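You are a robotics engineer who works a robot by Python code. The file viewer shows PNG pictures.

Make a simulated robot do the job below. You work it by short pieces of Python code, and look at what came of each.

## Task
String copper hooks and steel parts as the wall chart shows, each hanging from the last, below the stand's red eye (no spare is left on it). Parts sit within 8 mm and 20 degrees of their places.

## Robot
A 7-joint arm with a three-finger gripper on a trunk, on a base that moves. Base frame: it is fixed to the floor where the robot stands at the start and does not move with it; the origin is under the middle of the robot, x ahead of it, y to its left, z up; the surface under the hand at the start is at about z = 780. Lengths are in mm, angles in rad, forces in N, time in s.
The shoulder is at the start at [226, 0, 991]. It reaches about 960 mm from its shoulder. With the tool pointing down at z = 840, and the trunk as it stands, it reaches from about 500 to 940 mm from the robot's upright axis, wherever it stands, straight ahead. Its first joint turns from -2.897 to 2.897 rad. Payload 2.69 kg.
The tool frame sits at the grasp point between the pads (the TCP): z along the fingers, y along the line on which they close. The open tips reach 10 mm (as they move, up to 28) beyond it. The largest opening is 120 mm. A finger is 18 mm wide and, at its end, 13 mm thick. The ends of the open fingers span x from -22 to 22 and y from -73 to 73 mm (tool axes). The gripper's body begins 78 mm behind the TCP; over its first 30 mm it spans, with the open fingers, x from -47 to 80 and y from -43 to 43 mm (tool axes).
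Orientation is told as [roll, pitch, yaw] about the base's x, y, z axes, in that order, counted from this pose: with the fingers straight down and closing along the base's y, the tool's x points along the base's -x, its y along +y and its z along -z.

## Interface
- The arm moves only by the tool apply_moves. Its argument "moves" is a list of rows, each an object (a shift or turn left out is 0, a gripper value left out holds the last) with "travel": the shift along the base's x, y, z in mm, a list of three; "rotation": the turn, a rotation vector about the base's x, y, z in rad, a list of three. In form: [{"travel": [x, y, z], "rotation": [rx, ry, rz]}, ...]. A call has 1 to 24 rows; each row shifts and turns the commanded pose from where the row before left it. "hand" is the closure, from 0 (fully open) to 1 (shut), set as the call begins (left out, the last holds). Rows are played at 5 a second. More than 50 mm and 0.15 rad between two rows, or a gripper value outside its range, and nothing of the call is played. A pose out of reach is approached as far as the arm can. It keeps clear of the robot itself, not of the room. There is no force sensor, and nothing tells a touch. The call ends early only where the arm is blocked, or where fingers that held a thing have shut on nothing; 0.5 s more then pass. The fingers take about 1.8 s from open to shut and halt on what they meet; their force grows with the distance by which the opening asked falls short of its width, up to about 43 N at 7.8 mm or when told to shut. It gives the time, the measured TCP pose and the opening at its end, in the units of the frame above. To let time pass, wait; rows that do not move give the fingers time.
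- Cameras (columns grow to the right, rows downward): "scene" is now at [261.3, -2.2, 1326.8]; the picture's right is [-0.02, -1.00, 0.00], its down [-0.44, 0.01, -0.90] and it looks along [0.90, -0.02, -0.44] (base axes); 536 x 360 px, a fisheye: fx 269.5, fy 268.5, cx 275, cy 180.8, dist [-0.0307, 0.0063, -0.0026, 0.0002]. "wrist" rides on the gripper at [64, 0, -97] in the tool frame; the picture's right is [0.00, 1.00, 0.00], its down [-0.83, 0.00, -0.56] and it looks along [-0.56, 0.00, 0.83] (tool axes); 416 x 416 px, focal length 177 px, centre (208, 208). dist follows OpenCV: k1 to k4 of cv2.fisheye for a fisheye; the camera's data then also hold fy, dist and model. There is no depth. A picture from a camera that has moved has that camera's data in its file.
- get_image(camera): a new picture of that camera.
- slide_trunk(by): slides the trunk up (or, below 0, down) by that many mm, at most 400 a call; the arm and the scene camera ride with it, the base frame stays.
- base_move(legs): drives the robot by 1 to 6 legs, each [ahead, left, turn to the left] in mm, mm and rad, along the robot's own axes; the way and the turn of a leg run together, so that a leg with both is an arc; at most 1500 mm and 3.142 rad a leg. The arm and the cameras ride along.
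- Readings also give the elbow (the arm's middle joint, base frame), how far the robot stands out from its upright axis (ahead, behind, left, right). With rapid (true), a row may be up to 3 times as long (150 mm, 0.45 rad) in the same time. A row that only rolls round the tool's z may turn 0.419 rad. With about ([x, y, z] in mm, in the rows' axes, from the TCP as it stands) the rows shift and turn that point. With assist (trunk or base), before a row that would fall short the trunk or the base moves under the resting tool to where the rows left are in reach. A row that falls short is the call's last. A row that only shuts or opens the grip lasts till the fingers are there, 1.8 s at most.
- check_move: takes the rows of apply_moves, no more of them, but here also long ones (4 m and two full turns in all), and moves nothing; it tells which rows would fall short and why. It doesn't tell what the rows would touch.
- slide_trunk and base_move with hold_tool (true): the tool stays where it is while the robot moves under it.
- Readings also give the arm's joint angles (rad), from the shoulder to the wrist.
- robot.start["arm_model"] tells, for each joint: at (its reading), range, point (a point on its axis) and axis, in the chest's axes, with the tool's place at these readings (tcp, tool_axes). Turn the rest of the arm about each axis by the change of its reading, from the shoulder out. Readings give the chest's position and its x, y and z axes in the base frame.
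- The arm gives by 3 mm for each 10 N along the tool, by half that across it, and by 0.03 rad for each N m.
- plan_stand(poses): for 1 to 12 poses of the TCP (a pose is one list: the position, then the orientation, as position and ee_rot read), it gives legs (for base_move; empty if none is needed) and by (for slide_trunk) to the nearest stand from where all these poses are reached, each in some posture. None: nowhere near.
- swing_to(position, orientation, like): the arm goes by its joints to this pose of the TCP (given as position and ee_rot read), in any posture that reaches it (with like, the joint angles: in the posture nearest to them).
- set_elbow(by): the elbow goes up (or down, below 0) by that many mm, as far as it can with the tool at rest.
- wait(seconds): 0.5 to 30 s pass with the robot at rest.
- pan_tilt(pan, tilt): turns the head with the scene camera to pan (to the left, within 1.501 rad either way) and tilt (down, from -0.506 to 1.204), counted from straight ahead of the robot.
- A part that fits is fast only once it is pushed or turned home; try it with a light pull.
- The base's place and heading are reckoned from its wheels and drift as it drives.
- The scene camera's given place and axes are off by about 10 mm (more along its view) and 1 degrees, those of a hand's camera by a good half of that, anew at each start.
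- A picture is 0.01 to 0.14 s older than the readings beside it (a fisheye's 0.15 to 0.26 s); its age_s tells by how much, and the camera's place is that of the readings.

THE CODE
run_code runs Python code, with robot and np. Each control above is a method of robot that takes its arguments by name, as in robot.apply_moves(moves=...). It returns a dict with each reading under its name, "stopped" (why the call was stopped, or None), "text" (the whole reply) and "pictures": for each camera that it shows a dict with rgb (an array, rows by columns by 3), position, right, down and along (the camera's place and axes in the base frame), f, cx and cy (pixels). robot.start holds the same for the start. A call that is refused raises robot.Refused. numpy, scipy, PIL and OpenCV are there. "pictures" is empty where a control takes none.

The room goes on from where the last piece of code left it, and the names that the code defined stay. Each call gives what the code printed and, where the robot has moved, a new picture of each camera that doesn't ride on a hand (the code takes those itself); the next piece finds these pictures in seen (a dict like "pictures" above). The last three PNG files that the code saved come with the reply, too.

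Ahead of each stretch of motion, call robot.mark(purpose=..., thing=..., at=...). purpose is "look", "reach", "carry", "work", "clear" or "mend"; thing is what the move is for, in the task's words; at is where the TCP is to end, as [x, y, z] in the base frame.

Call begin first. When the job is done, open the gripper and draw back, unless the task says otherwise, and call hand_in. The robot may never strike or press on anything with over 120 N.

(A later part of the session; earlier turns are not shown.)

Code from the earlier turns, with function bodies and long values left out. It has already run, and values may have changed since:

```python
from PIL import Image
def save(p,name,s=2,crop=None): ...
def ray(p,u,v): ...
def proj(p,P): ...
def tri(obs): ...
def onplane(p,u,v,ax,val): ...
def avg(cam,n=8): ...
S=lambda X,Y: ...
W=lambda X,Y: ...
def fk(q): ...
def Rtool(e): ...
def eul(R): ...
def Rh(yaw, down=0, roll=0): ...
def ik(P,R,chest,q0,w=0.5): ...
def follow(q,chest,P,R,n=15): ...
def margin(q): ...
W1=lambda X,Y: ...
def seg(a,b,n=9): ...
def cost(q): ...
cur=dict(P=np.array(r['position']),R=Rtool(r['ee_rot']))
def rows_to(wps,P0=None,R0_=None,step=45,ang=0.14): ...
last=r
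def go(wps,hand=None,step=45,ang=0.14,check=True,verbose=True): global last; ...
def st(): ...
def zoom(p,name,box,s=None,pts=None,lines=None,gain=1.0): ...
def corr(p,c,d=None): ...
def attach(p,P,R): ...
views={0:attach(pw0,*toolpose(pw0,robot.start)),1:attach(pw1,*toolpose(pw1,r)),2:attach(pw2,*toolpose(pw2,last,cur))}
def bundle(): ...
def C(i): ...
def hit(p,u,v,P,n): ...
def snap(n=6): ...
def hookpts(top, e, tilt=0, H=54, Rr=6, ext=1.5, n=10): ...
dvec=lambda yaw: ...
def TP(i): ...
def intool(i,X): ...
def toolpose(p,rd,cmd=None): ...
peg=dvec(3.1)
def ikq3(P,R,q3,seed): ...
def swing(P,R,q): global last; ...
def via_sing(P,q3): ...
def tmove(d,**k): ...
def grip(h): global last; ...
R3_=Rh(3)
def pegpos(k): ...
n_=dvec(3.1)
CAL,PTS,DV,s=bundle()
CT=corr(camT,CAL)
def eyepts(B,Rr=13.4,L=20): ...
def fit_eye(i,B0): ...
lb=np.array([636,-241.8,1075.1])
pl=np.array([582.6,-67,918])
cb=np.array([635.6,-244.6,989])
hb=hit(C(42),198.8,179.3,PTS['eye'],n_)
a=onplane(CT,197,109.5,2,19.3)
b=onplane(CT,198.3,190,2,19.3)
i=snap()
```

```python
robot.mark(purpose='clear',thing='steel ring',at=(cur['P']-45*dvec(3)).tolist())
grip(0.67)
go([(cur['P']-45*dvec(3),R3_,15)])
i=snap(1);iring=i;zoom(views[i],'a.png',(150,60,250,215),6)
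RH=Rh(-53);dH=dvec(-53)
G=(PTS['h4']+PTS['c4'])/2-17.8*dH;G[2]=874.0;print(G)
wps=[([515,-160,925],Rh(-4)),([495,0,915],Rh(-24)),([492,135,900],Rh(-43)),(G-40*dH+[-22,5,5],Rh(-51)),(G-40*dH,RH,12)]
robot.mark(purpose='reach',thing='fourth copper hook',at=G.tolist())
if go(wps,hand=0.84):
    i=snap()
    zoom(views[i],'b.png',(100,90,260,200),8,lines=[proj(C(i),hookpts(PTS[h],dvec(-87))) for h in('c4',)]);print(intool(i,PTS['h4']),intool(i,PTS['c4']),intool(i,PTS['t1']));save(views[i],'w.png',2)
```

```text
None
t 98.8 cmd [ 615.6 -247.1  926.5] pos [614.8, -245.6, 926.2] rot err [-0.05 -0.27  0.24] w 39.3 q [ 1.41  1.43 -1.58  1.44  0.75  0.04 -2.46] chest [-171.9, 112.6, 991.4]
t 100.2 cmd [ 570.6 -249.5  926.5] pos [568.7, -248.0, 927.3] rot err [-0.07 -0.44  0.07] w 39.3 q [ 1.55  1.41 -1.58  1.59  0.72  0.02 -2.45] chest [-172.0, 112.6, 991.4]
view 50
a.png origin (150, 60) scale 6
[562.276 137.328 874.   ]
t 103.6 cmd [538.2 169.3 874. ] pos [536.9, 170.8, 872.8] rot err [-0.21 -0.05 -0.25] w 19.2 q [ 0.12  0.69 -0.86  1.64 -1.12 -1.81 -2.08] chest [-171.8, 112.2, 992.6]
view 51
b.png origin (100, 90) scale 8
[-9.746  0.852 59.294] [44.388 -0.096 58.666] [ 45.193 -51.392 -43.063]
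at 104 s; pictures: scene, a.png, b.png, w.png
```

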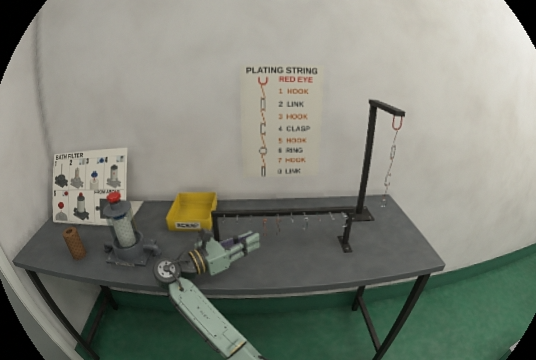

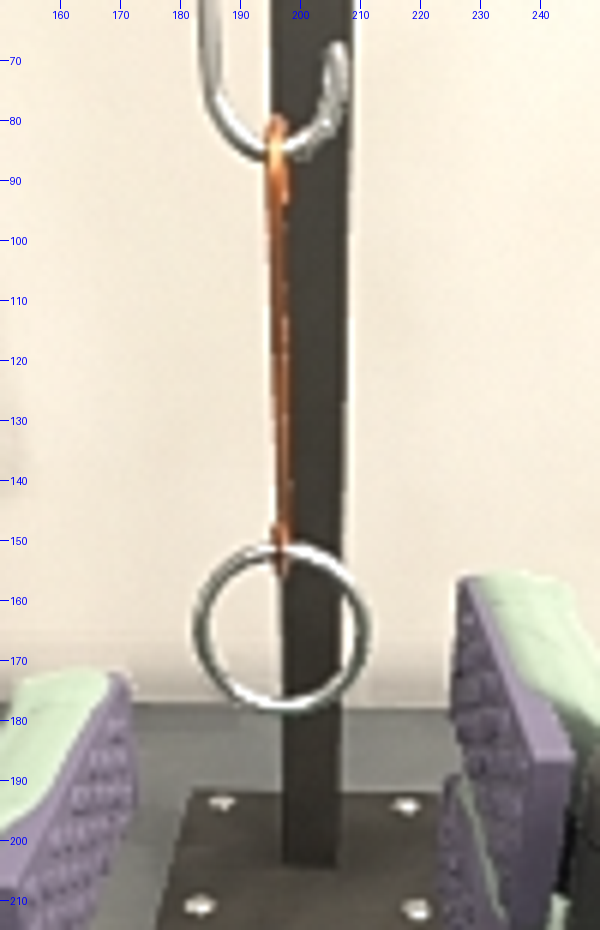

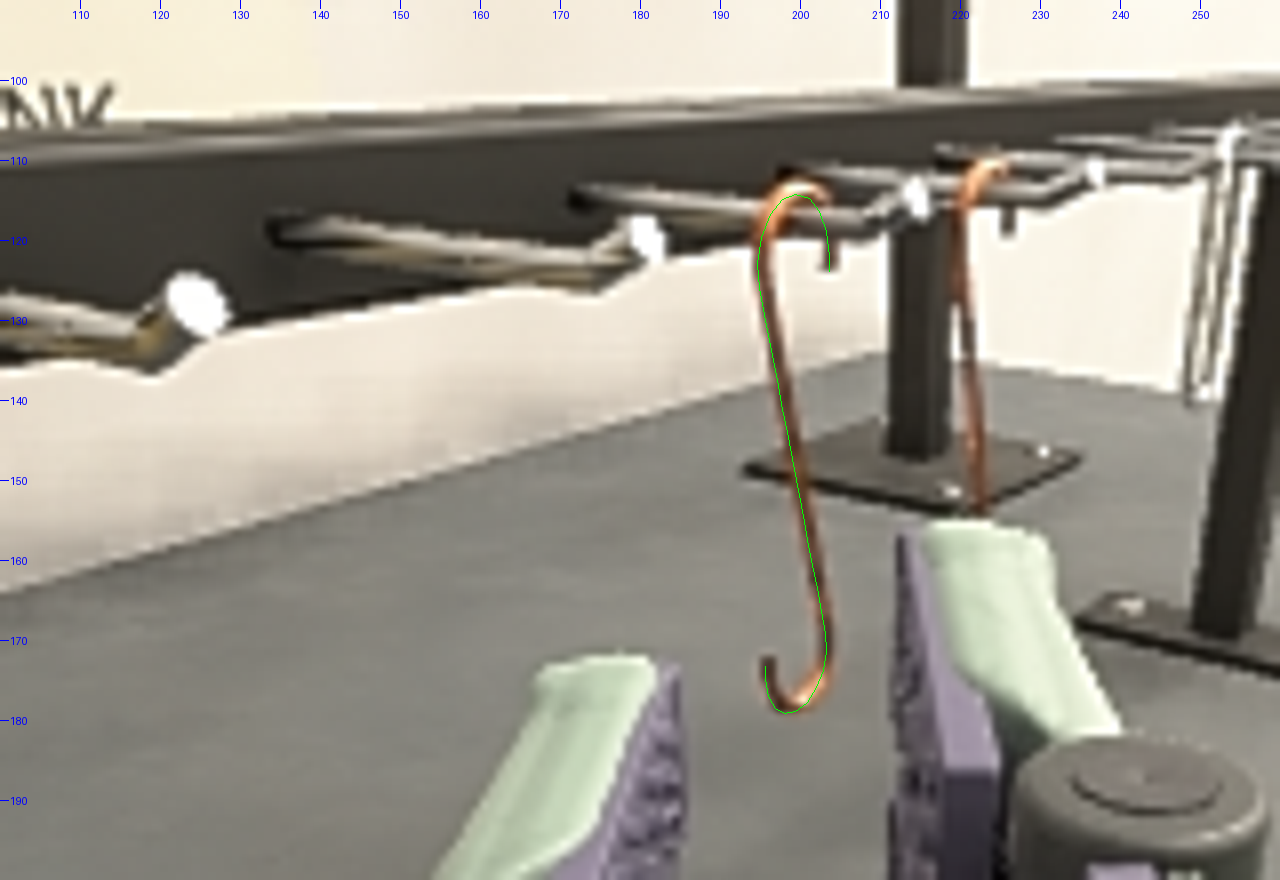

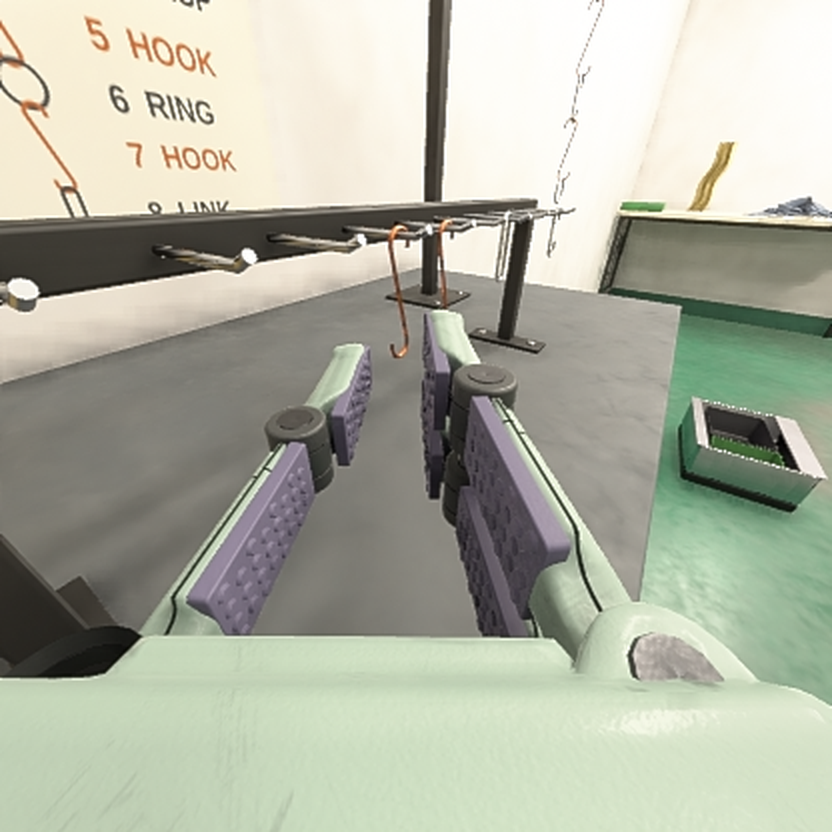

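```python
tmove([0.7,0.3,40.7],step=11)
i=snap()
zoom(views[i],'a.png',(160,110,250,215),9,lines=[proj(C(i),hookpts(PTS[h],dvec(-87))) for h in('c4',)]);print(intool(i,PTS['h4']),intool(i,PTS['c4']))
```

```text
t 104.9 cmd [562.5 136.6 874.7] pos [560.1, 138.9, 874.9] rot err [-0.05  0.01 -0.14] w 19.2 q [ 0.17  0.7  -0.84  1.62 -1.08 -1.73 -2.06] chest [-171.8, 112.2, 992.6]
view 52
a.png origin (160, 110) scale 9
[-11.028  -0.65   19.813] [43.104 -1.63  19.051]
at 105 s; pictures: scene, a.png
```

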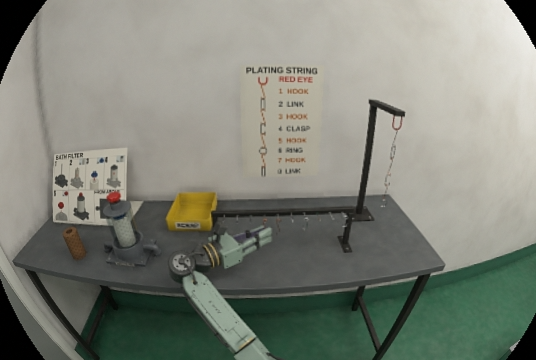

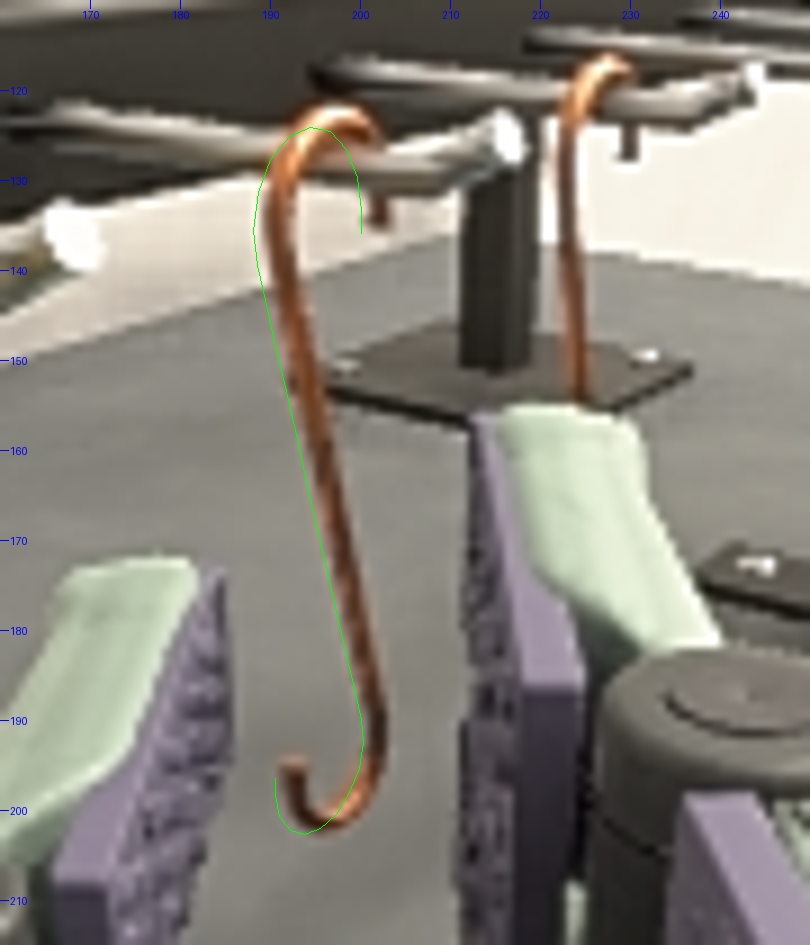

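```python
tmove([0,-0.3,0.8],hand=1.0)
i=snap()
zoom(views[i],'a.png',(160,110,250,215),9);print(intool(i,PTS['h4']),intool(i,PTS['c4']))
rb=hit(C(iring),197.3,177.5,PTS['eye'],n_);rt=hit(C(iring),196.8,151.7,PTS['eye'],n_);print(rb,rt)
zoom(views[51],'b.png',(260,0,320,135),8,pts=proj(C(51),[rb,rt,cb,lb]))
```

```text
t 105.8 cmd [563.2 136.1 874.7] pos [560.7, 138.2, 874.8] rot err [-0.05  0.01 -0.14] w 2.2 q [ 0.17  0.7  -0.84  1.61 -1.08 -1.73 -2.06] chest [-171.8, 112.1, 992.6]
view 53
a.png origin (160, 110) scale 9
[-11.022  -0.588  19.199] [43.111 -1.551 18.471]
[ 635.426 -241.397  915.55 ] [ 635.418 -241.257  940.68 ]
b.png origin (260, 0) scale 8
at 106 s; pictures: scene, a.png, b.png
```

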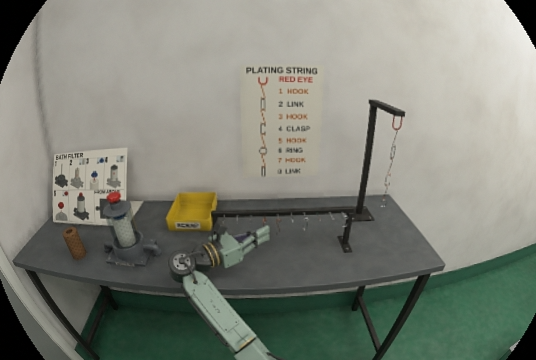

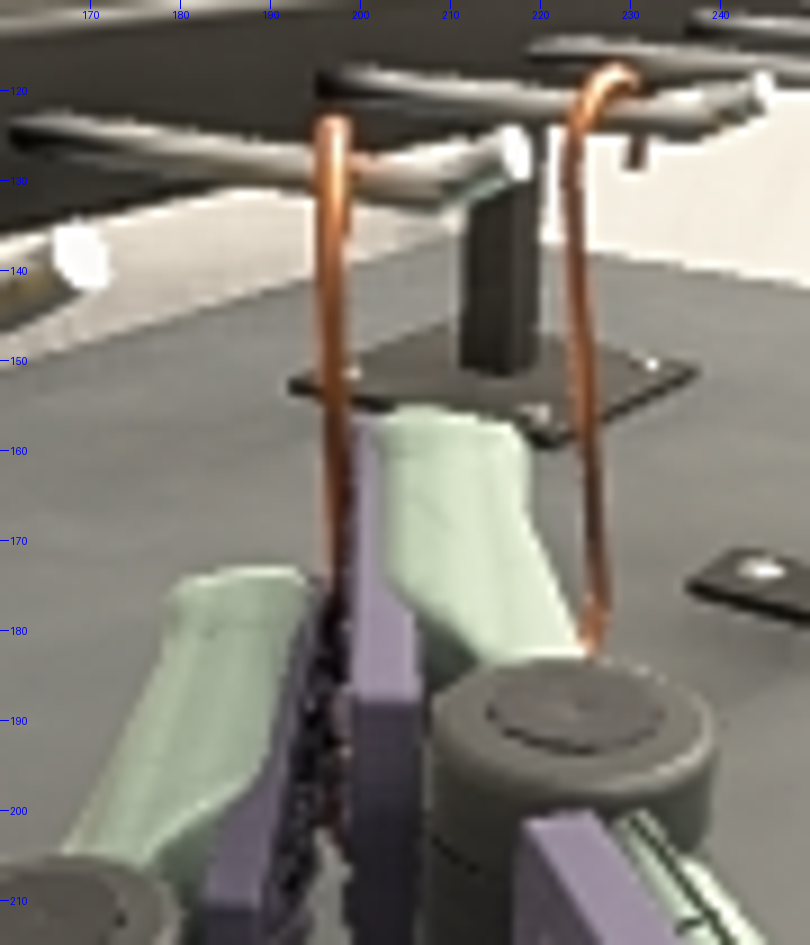

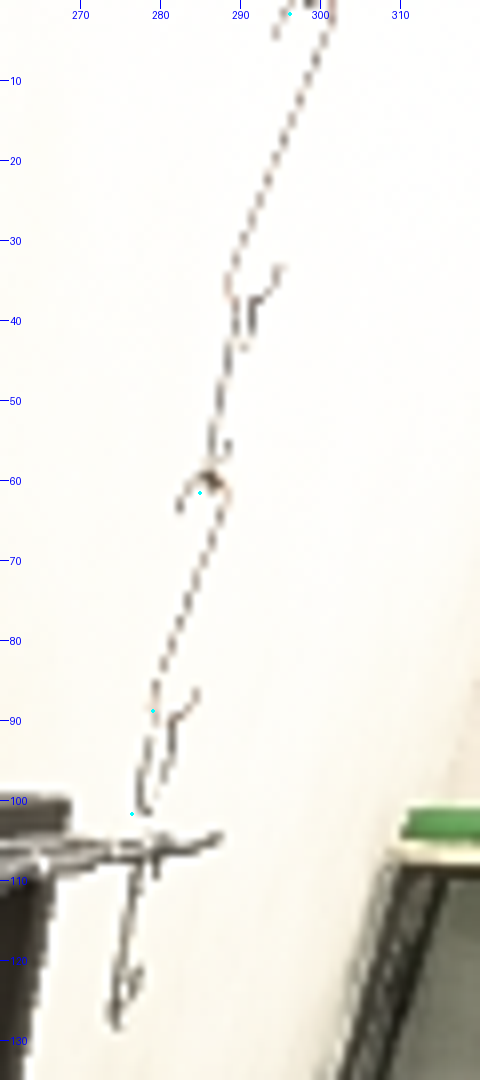

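```python
robot.mark(purpose='carry',thing='fourth copper hook',at=[615,-243,875])
L1=cur['P']+[0,0.5,8]
rb=np.array([634.5,-241.8,915.2])
T=rb-38*dvec(3)+[0,0,-28.5]-np.array([-1.0,3,0.5])
if go([(L1,RH,4.1),(L1-22*peg,RH,8),(L1-45*peg+[0,0,3],RH,25),([497,80,892],Rh(-40)),([510,-130,892],Rh(-10)),(T-38*dvec(3),R3_),(T,R3_,10)]):
    i=snap();zoom(views[i],'b.png',(160,75,240,170),11,pts=proj(C(i),[rb]));print(intool(i,rb))
```

```text
t 110.5 cmd [ 597.6 -246.8  886.2] pos [594.1, -244.5, 887.1] rot err [0.14 0.08 0.12] w 2.2 q [ 1.47  1.37 -1.62  1.49  1.03  0.07 -2.8 ] chest [-171.8, 112.1, 992.6]
view 54
b.png origin (160, 75) scale 11
[27.958 -0.757 39.579]
at 111 s; pictures: scene, b.png
```

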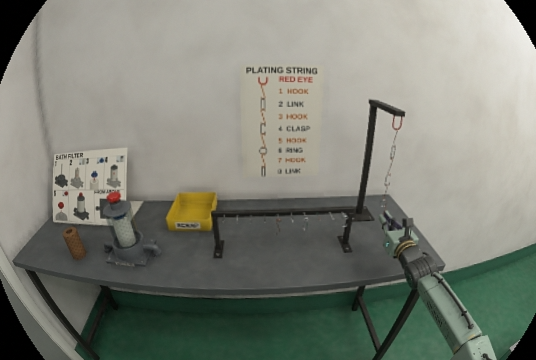

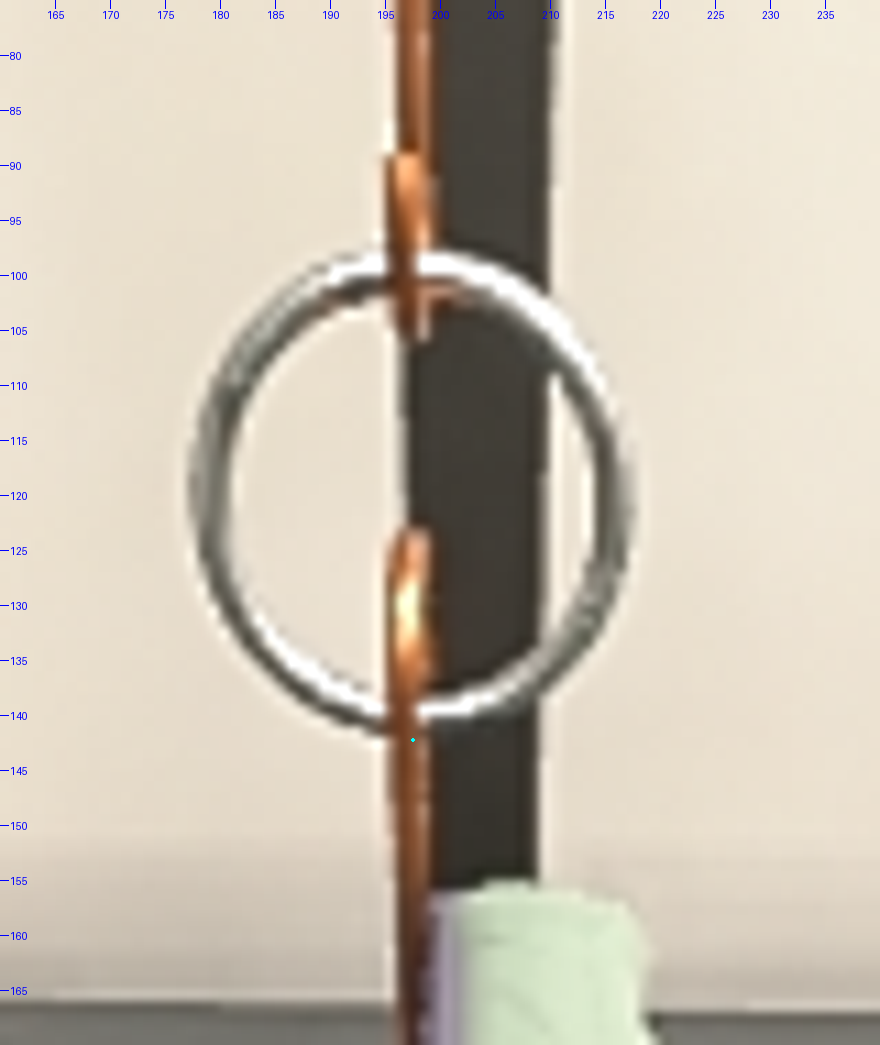

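```python
for z in (35,38,41): print(z,onplane(CT,197.3,99.7,2,z)-onplane(CT,197.5,140.2,2,z),onplane(CT,215.6,120.5,2,z)-onplane(CT,179.2,120,2,z),onplane(CT,197.5,140.2,2,z))
go([(cur['P']+cur['R']@[1.4,-0.4,4],R3_,5),(cur['P']+cur['R']@[1.4,-0.4,19.0],R3_)],step=4)
i=snap();zoom(views[i],'b.png',(160,75,240,170),11,pts=proj(C(i),[rb]));print(intool(i,rb))
```

```text
35 [24.453  0.225  0.   ] [ 0.135 24.269  0.   ] [30.461 -0.573 35.   ]
38 [25.013  0.23   0.   ] [ 0.138 24.825  0.   ] [29.787 -0.722 38.   ]
41 [25.573  0.235  0.   ] [ 0.141 25.381  0.   ] [29.112 -0.87  41.   ]
t 111.9 cmd [ 616.5 -245.4  887.6] pos [616.2, -243.4, 888.1] rot err [0.09 0.06 0.12] w 2.2 q [ 1.4   1.38 -1.61  1.42  0.91  0.07 -2.67] chest [-171.8, 113.8, 991.9]
view 55
b.png origin (160, 75) scale 11
[26.358 -1.209 18.376]
at 112 s; pictures: scene, b.png
```

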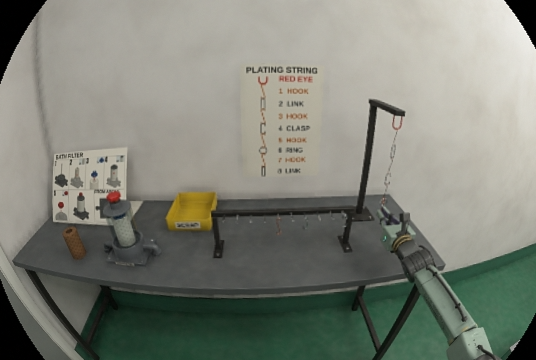

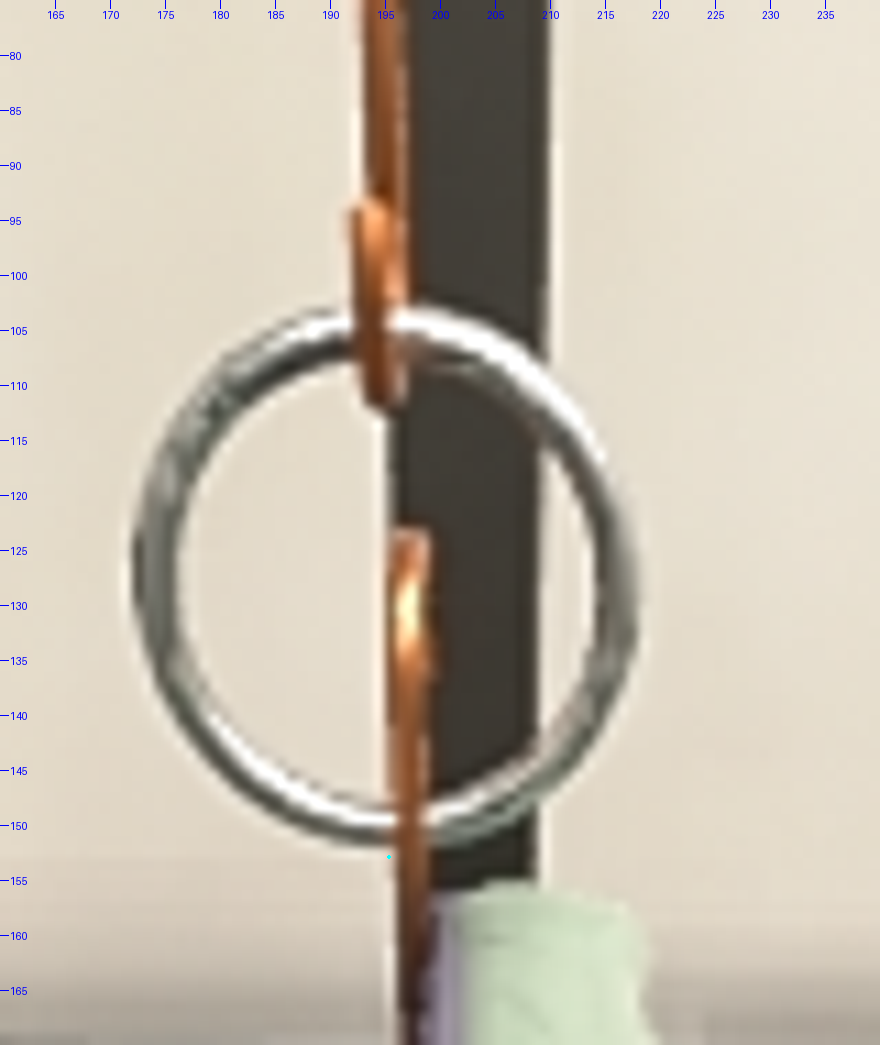

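```python
for z in (16,19): print(z,onplane(CT,194.6,105.2,2,z)-onplane(CT,195.5,150,2,z),onplane(CT,216,128.5,2,z)-onplane(CT,174,127.5,2,z),onplane(CT,195.5,150,2,z))
tmove([-13.2,-1.0,0],step=4)
i=snap();zoom(views[i],'b.png',(170,95,230,160),14)
```

```text
16 [24.169  0.005  0.   ] [-0.101 24.464  0.   ] [28.873 -0.962 16.   ]
19 [24.817  0.005  0.   ] [-0.104 25.119  0.   ] [28.041 -1.146 19.   ]
t 113.3 cmd [ 616.5 -244.4  874.4] pos [616.3, -241.7, 876.9] rot err [ 0.16 -0.04  0.06] w 2.2 q [ 1.4   1.35 -1.61  1.41  0.89  0.08 -2.68] chest [-172.0, 113.9, 992.0]
view 56
b.png origin (170, 95) scale 14
at 113 s; pictures: scene, b.png
```

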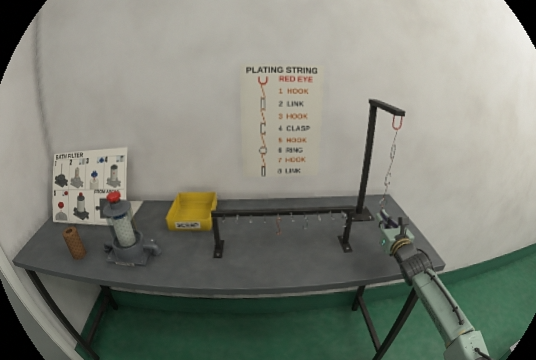

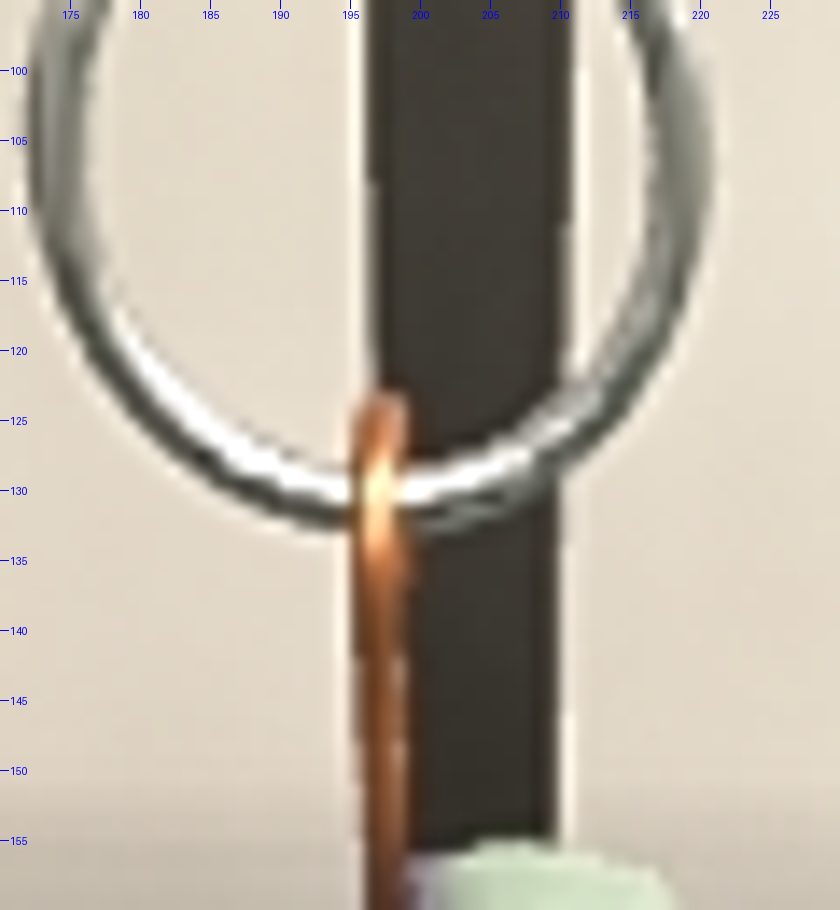

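```python
tmove([-0.9,0,0],verbose=False)
robot.mark(purpose='clear',thing='fourth copper hook',at=(cur['P']-45*dvec(3)).tolist())
grip(0.8)
go([(cur['P']-45*dvec(3),R3_,15)])
i=snap(1);ih7=i;zoom(views[i],'a.png',(150,60,250,215),6)
lk=np.array([578.6,8.3,918.2])
PG=lk-50*dvec(3)+[0,0,-18]-np.array([-1.4,2,-0.3])
robot.mark(purpose='reach',thing='second steel link',at=(PG+30*dvec(3)).tolist())
if go([([518,-180,885],R3_),([508,-30,898],R3_),(PG-12*dvec(3),R3_,20),(PG,R3_,8)]):
    i=snap();zoom(views[i],'b.png',(130,130,260,220),10)
```

```text
None
t 114.6 cmd [ 616.5 -244.4  873.5] pos [615.8, -240.6, 875.1] rot err [ 0.17 -0.14  0.12] w 24.2 q [ 1.4   1.34 -1.6   1.41  0.89  0.08 -2.68] chest [-171.7, 113.8, 991.8]
t 116.0 cmd [ 571.5 -246.8  873.5] pos [570.3, -242.6, 874.2] rot err [ 0.14 -0.16  0.06] w 24.2 q [ 1.54  1.31 -1.61  1.56  0.85  0.05 -2.68] chest [-171.8, 113.8, 991.9]
view 57
a.png origin (150, 60) scale 6
t 118.5 cmd [530.1   3.7 900.5] pos [529.7, 5.6, 902.4] rot err [ 0.18 -0.12  0.  ] w 24.2 q [ 1.43  0.77 -1.4   2.18  0.17 -0.67 -2.51] chest [-171.5, 112.6, 992.8]
view 58
b.png origin (130, 130) scale 10
at 119 s; pictures: scene, a.png, b.png
```

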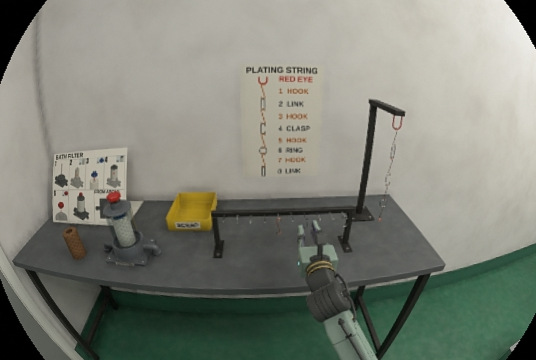

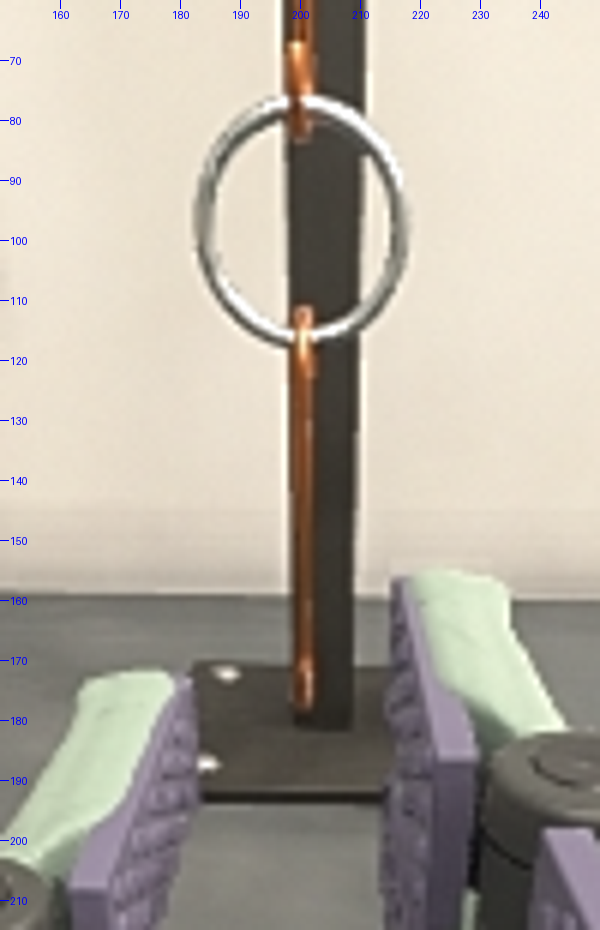

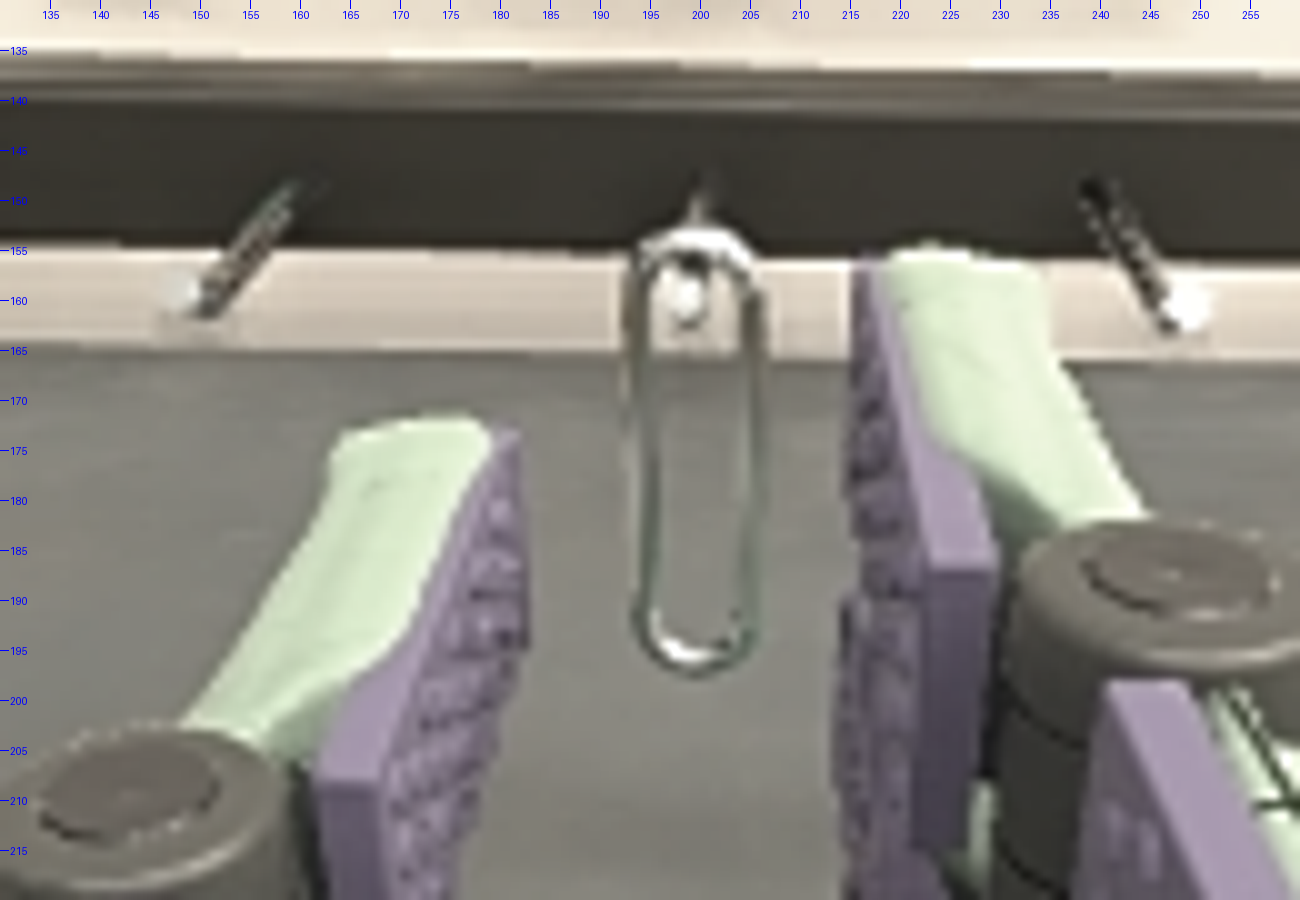

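```python
a=intool(58,hit(C(58),199.2,154.1,pl,n_));b=intool(58,hit(C(58),199.4,196.4,pl,n_));print(a,b)
tmove([a[0]-17,a[1],a[2]-19.5],step=7.5)
i=snap();zoom(views[i],'b.png',(150,140,250,230),10);print(intool(i,lk))
```

```text
[16.754  0.004 48.061] [-22.663  -0.164  47.992]
t 119.7 cmd [558.6   5.2 900.3] pos [558.5, 7.1, 900.8] rot err [ 0.12 -0.11  0.23] w 24.2 q [ 1.34  0.79 -1.35  2.09  0.15 -0.65 -2.48] chest [-171.5, 112.6, 992.6]
view 59
b.png origin (150, 140) scale 10
[17.605  0.065 20.112]
at 120 s; pictures: scene, b.png
```

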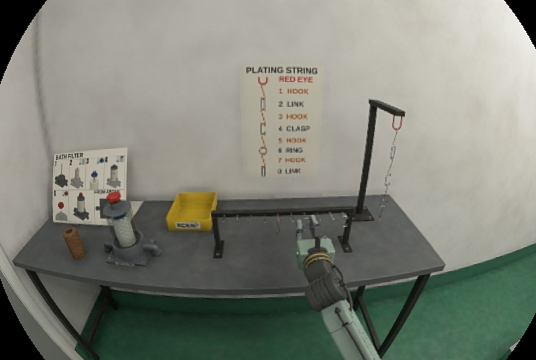

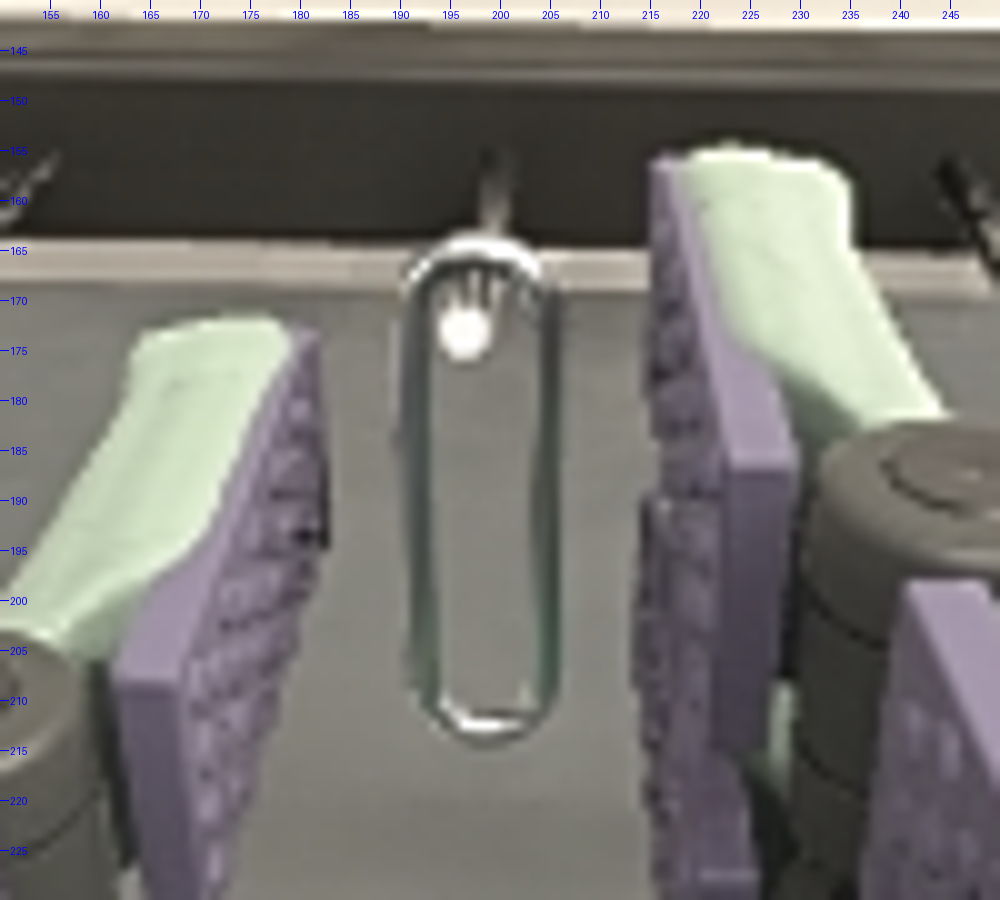

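```python
grip(0.93)
i=snap();zoom(views[i],'a.png',(150,140,250,230),7)
hb=hit(C(ih7),200.4,177.7,np.array([634.5,-242,0]),n_);print(hb,onplane(CT,197.7,165.2,2,20))
assert 10.5<last['grip_width']<13.5
robot.mark(purpose='carry',thing='second steel link',at=[615,-243,849])
L1=cur['P']+[0,0.3,10]
T=hb-39*dvec(3)+[0,0,16-17.7]-np.array([-1.3,3,1])
if go([(L1,R3_,5),(L1-22*peg,R3_,8),(L1-45*peg+[0,0,2],R3_,25),([515,-150,890],R3_),(T-38*dvec(3),R3_),(T,R3_,10)]):
    i=snap();zoom(views[i],'b.png',(160,45,240,220),6,pts=proj(C(i),[hb,hb-6*n_+[0,0,8.3]]));print(intool(i,hb))
```

```text
None
t 120.5 cmd [558.6   5.2 900.3] pos [558.6, 7.3, 900.8] rot err [ 0.08 -0.07 -0.05] w 11.8 q [ 1.33  0.79 -1.35  2.09  0.15 -0.65 -2.48] chest [-171.5, 112.6, 992.6]
view 60
a.png origin (150, 140) scale 7
[ 634.432 -240.738  863.071] [17.649  0.071 20.   ]
t 124.6 cmd [ 596.8 -245.8  860.4] pos [594.6, -242.7, 860.7] rot err [ 0.16 -0.14  0.23] w 11.8 q [ 1.46  1.28 -1.59  1.46  0.56  0.07 -2.41] chest [-172.2, 112.0, 991.0]
view 61
b.png origin (160, 45) scale 6
[ 2.349 -0.069 39.138]
at 125 s; pictures: scene, a.png, b.png
```

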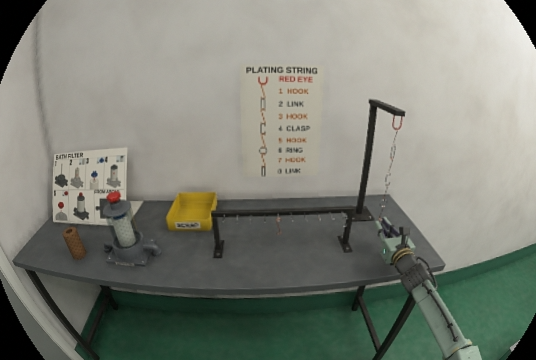

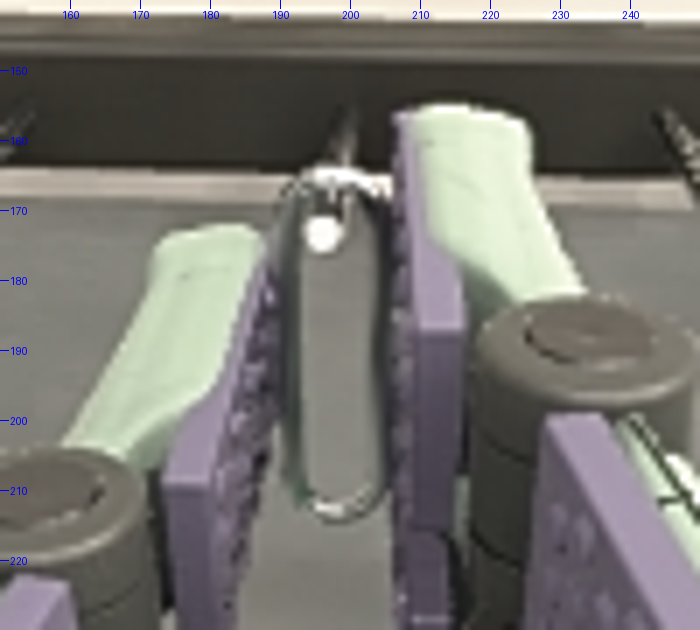

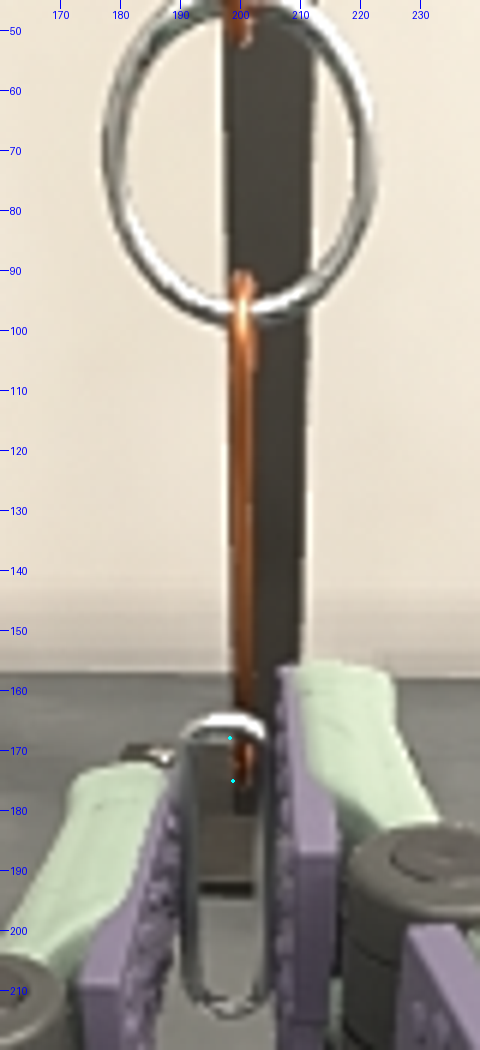

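```python
import time
for z in (35,38,41): print(z,onplane(CT,221,72.5,2,z)-onplane(CT,178.8,72,2,z),onplane(CT,200.3,97.3,2,z),onplane(CT,200.4,175.3,2,z))
ims=[]
for k in range(4):
    p=robot.get_image(camera='wrist')['pictures']['wrist'];ims.append(np.array(zoom(p,None,(185,85,215,190),10)));time.sleep(0.2)
Image.fromarray(np.hstack(ims)).save('a.png')
```

```text
35 [ 0.227 24.79   0.   ] [56.233  1.55  35.   ] [ 3.967  1.335 35.   ]
38 [ 0.232 25.358  0.   ] [56.149  1.45  38.   ] [ 2.685  1.23  38.   ]
41 [ 0.237 25.926  0.   ] [56.064  1.35  41.   ] [ 1.403  1.125 41.   ]
at 125 s; pictures: a.png
```

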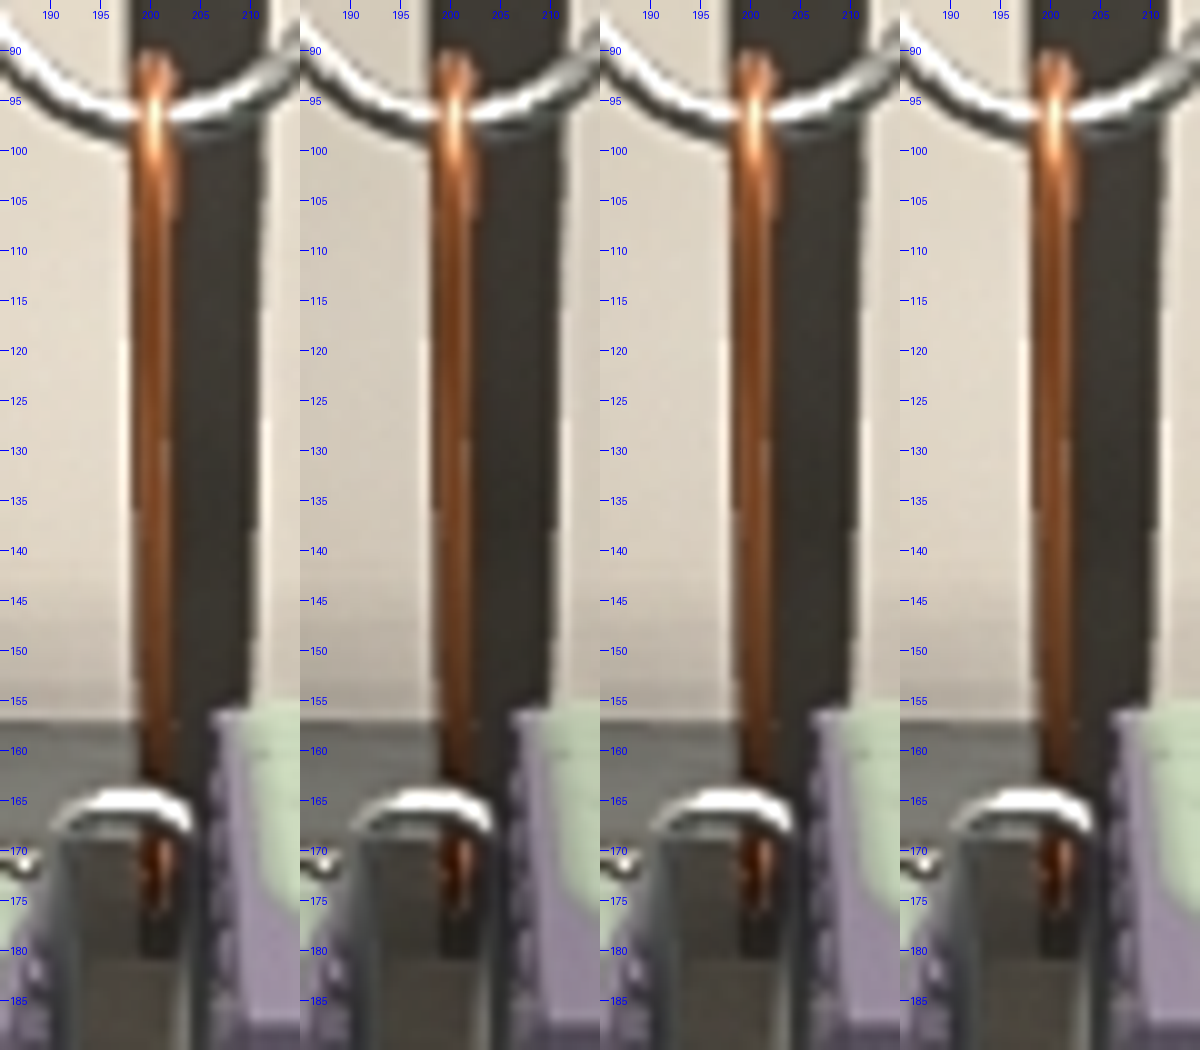

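```python
go([(cur['P']+cur['R']@[3,1.2,3.5],R3_,5),(cur['P']+cur['R']@[3,1.2,15.7],R3_)],step=3.2)
i=snap();zoom(views[i],'b.png',(165,45,235,220),6,gain=1.2);zoom(views[i],'a.png',(170,145,230,210),14,gain=1.5);print(intool(i,hb))
```

```text
t 125.8 cmd [ 612.5 -246.2  863.4] pos [610.9, -243.3, 863.5] rot err [ 0.11 -0.11  0.17] w 11.8 q [ 1.41  1.29 -1.58  1.41  0.56  0.08 -2.4 ] chest [-172.1, 112.1, 991.0]
view 62
b.png origin (165, 45) scale 6
a.png origin (170, 145) scale 14
[-0.996 -1.972 23.225]
at 126 s; pictures: scene, b.png, a.png
```

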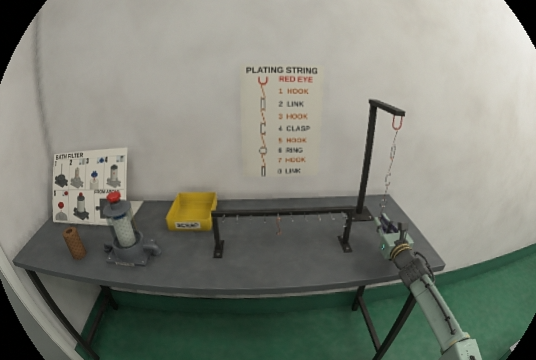

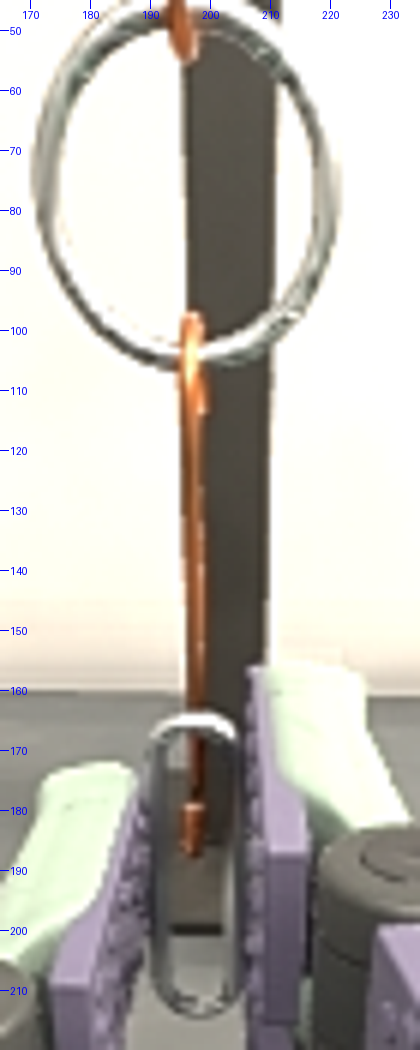

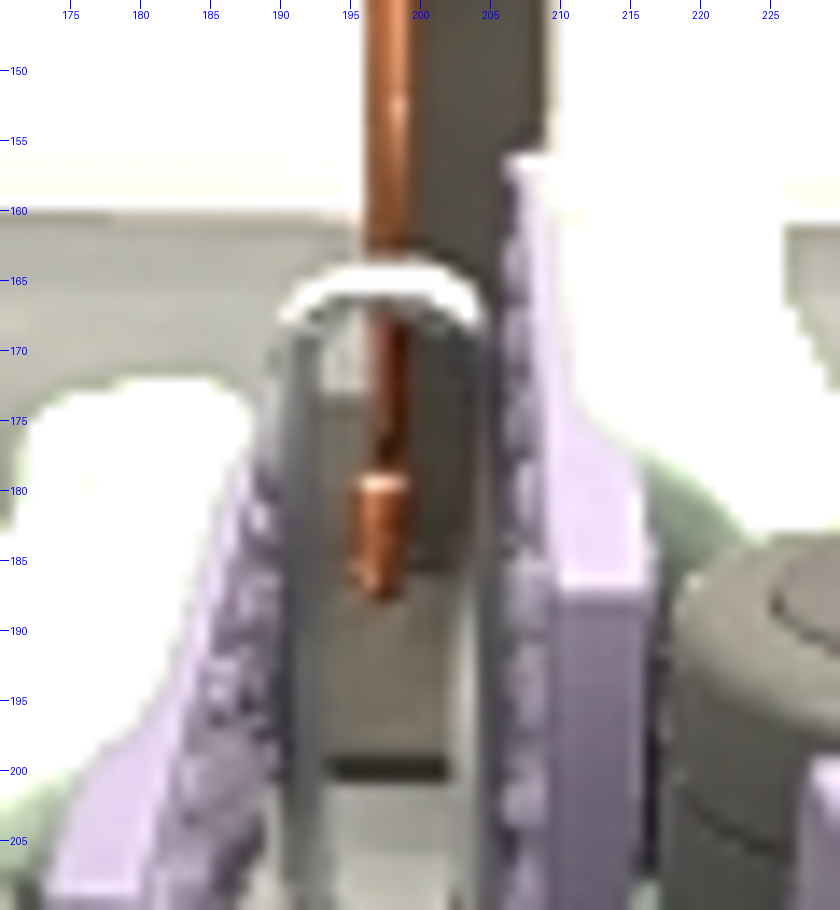

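```python
for z in (19,22): print(z,onplane(CT,219.7,76.5,2,z)-onplane(CT,172.5,76,2,z),onplane(CT,196.8,104.3,2,z),onplane(CT,197,186.8,2,z))
go([(cur['P']+cur['R']@[-3.5,-0.3,1.2],R3_),(cur['P']+cur['R']@[-14.3,-0.5,1.4],R3_)],step=4)
i=snap();zoom(views[i],'a.png',(170,135,230,200),14,gain=1.3)
```

```text
19 [ 0.246 24.578  0.   ] [53.318  0.102 19.   ] [ 1.9   -0.604 19.   ]
22 [ 0.253 25.22   0.   ] [53.145 -0.049 22.   ] [ 0.385 -0.774 22.   ]
t 127.0 cmd [ 613.9 -245.6  849.1] pos [612.4, -242.5, 851.1] rot err [ 0.13 -0.24  0.17] w 11.8 q [ 1.41  1.26 -1.58  1.39  0.53  0.09 -2.41] chest [-172.4, 112.1, 991.1]
view 63
a.png origin (170, 135) scale 14
at 127 s; pictures: scene, a.png
```

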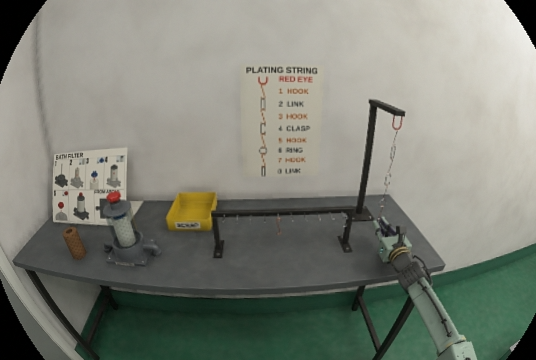

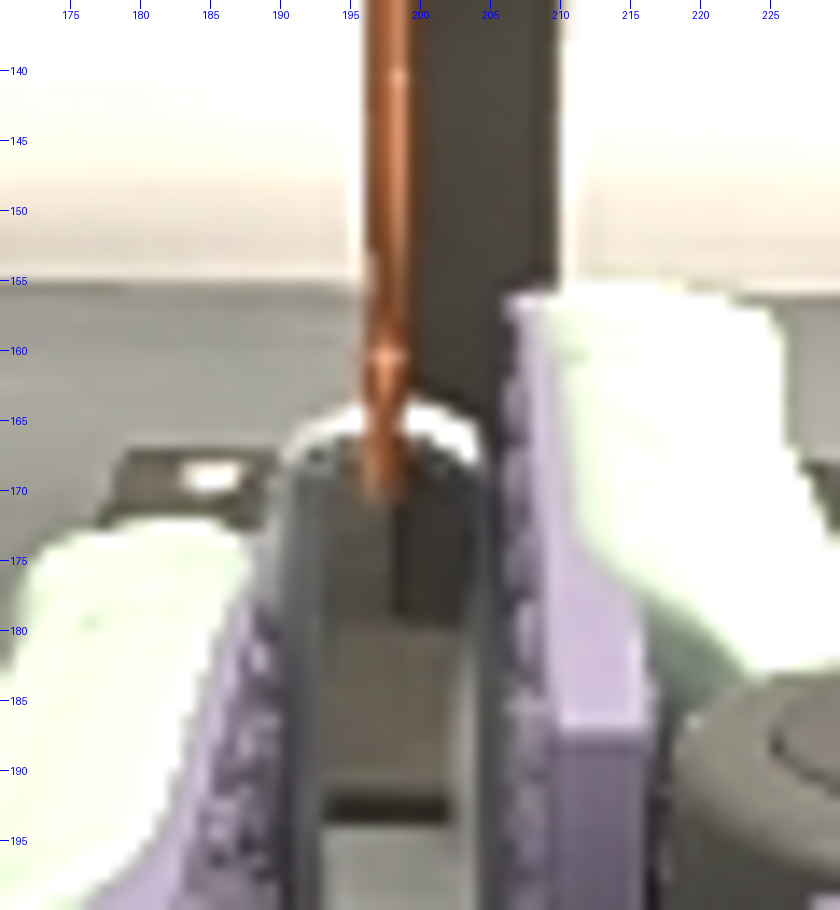

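```python
E=np.array([485,-200,1040.])
robot.mark(purpose='clear',thing='second steel link',at=E.tolist())
grip(0.78)
go([(cur['P']-45*dvec(3),R3_,15)])
i=snap(1);zoom(views[i],'a.png',(150,30,250,215),6)
if go([(E,Rh(0))],hand=0.0,step=30):
    i=snap();zoom(views[i],'w.png',(130,0,330,300),4)
    zoom(avg('scene'),'s.png',(200,55,440,265),5)
```

```text
None
t 127.8 cmd [ 613.9 -245.6  849.1] pos [612.8, -242.7, 849.5] rot err [ 0.14 -0.24  0.12] w 25.9 q [ 1.41  1.26 -1.58  1.39  0.53  0.09 -2.41] chest [-172.2, 112.0, 991.0]
t 129.3 cmd [ 569.  -247.9  849.1] pos [567.0, -246.4, 849.8] rot err [ 0.11 -0.25  0.12] w 25.9 q [ 1.54  1.25 -1.61  1.53  0.51  0.07 -2.4 ] chest [-172.2, 112.0, 991.0]
view 64
a.png origin (150, 30) scale 6
t 131.2 cmd [ 485. -200. 1040.] pos [483.1, -200.4, 1041.9] rot err [-0.11  0.12  0.09] w 119.5 q [ 1.76  1.5  -1.39  2.    0.69 -0.3  -2.27] chest [-171.9, 112.8, 990.4]
view 65
w.png origin (130, 0) scale 4
s.png origin (200, 55) scale 5
at 131 s; pictures: scene, a.png, w.png, s.png
```

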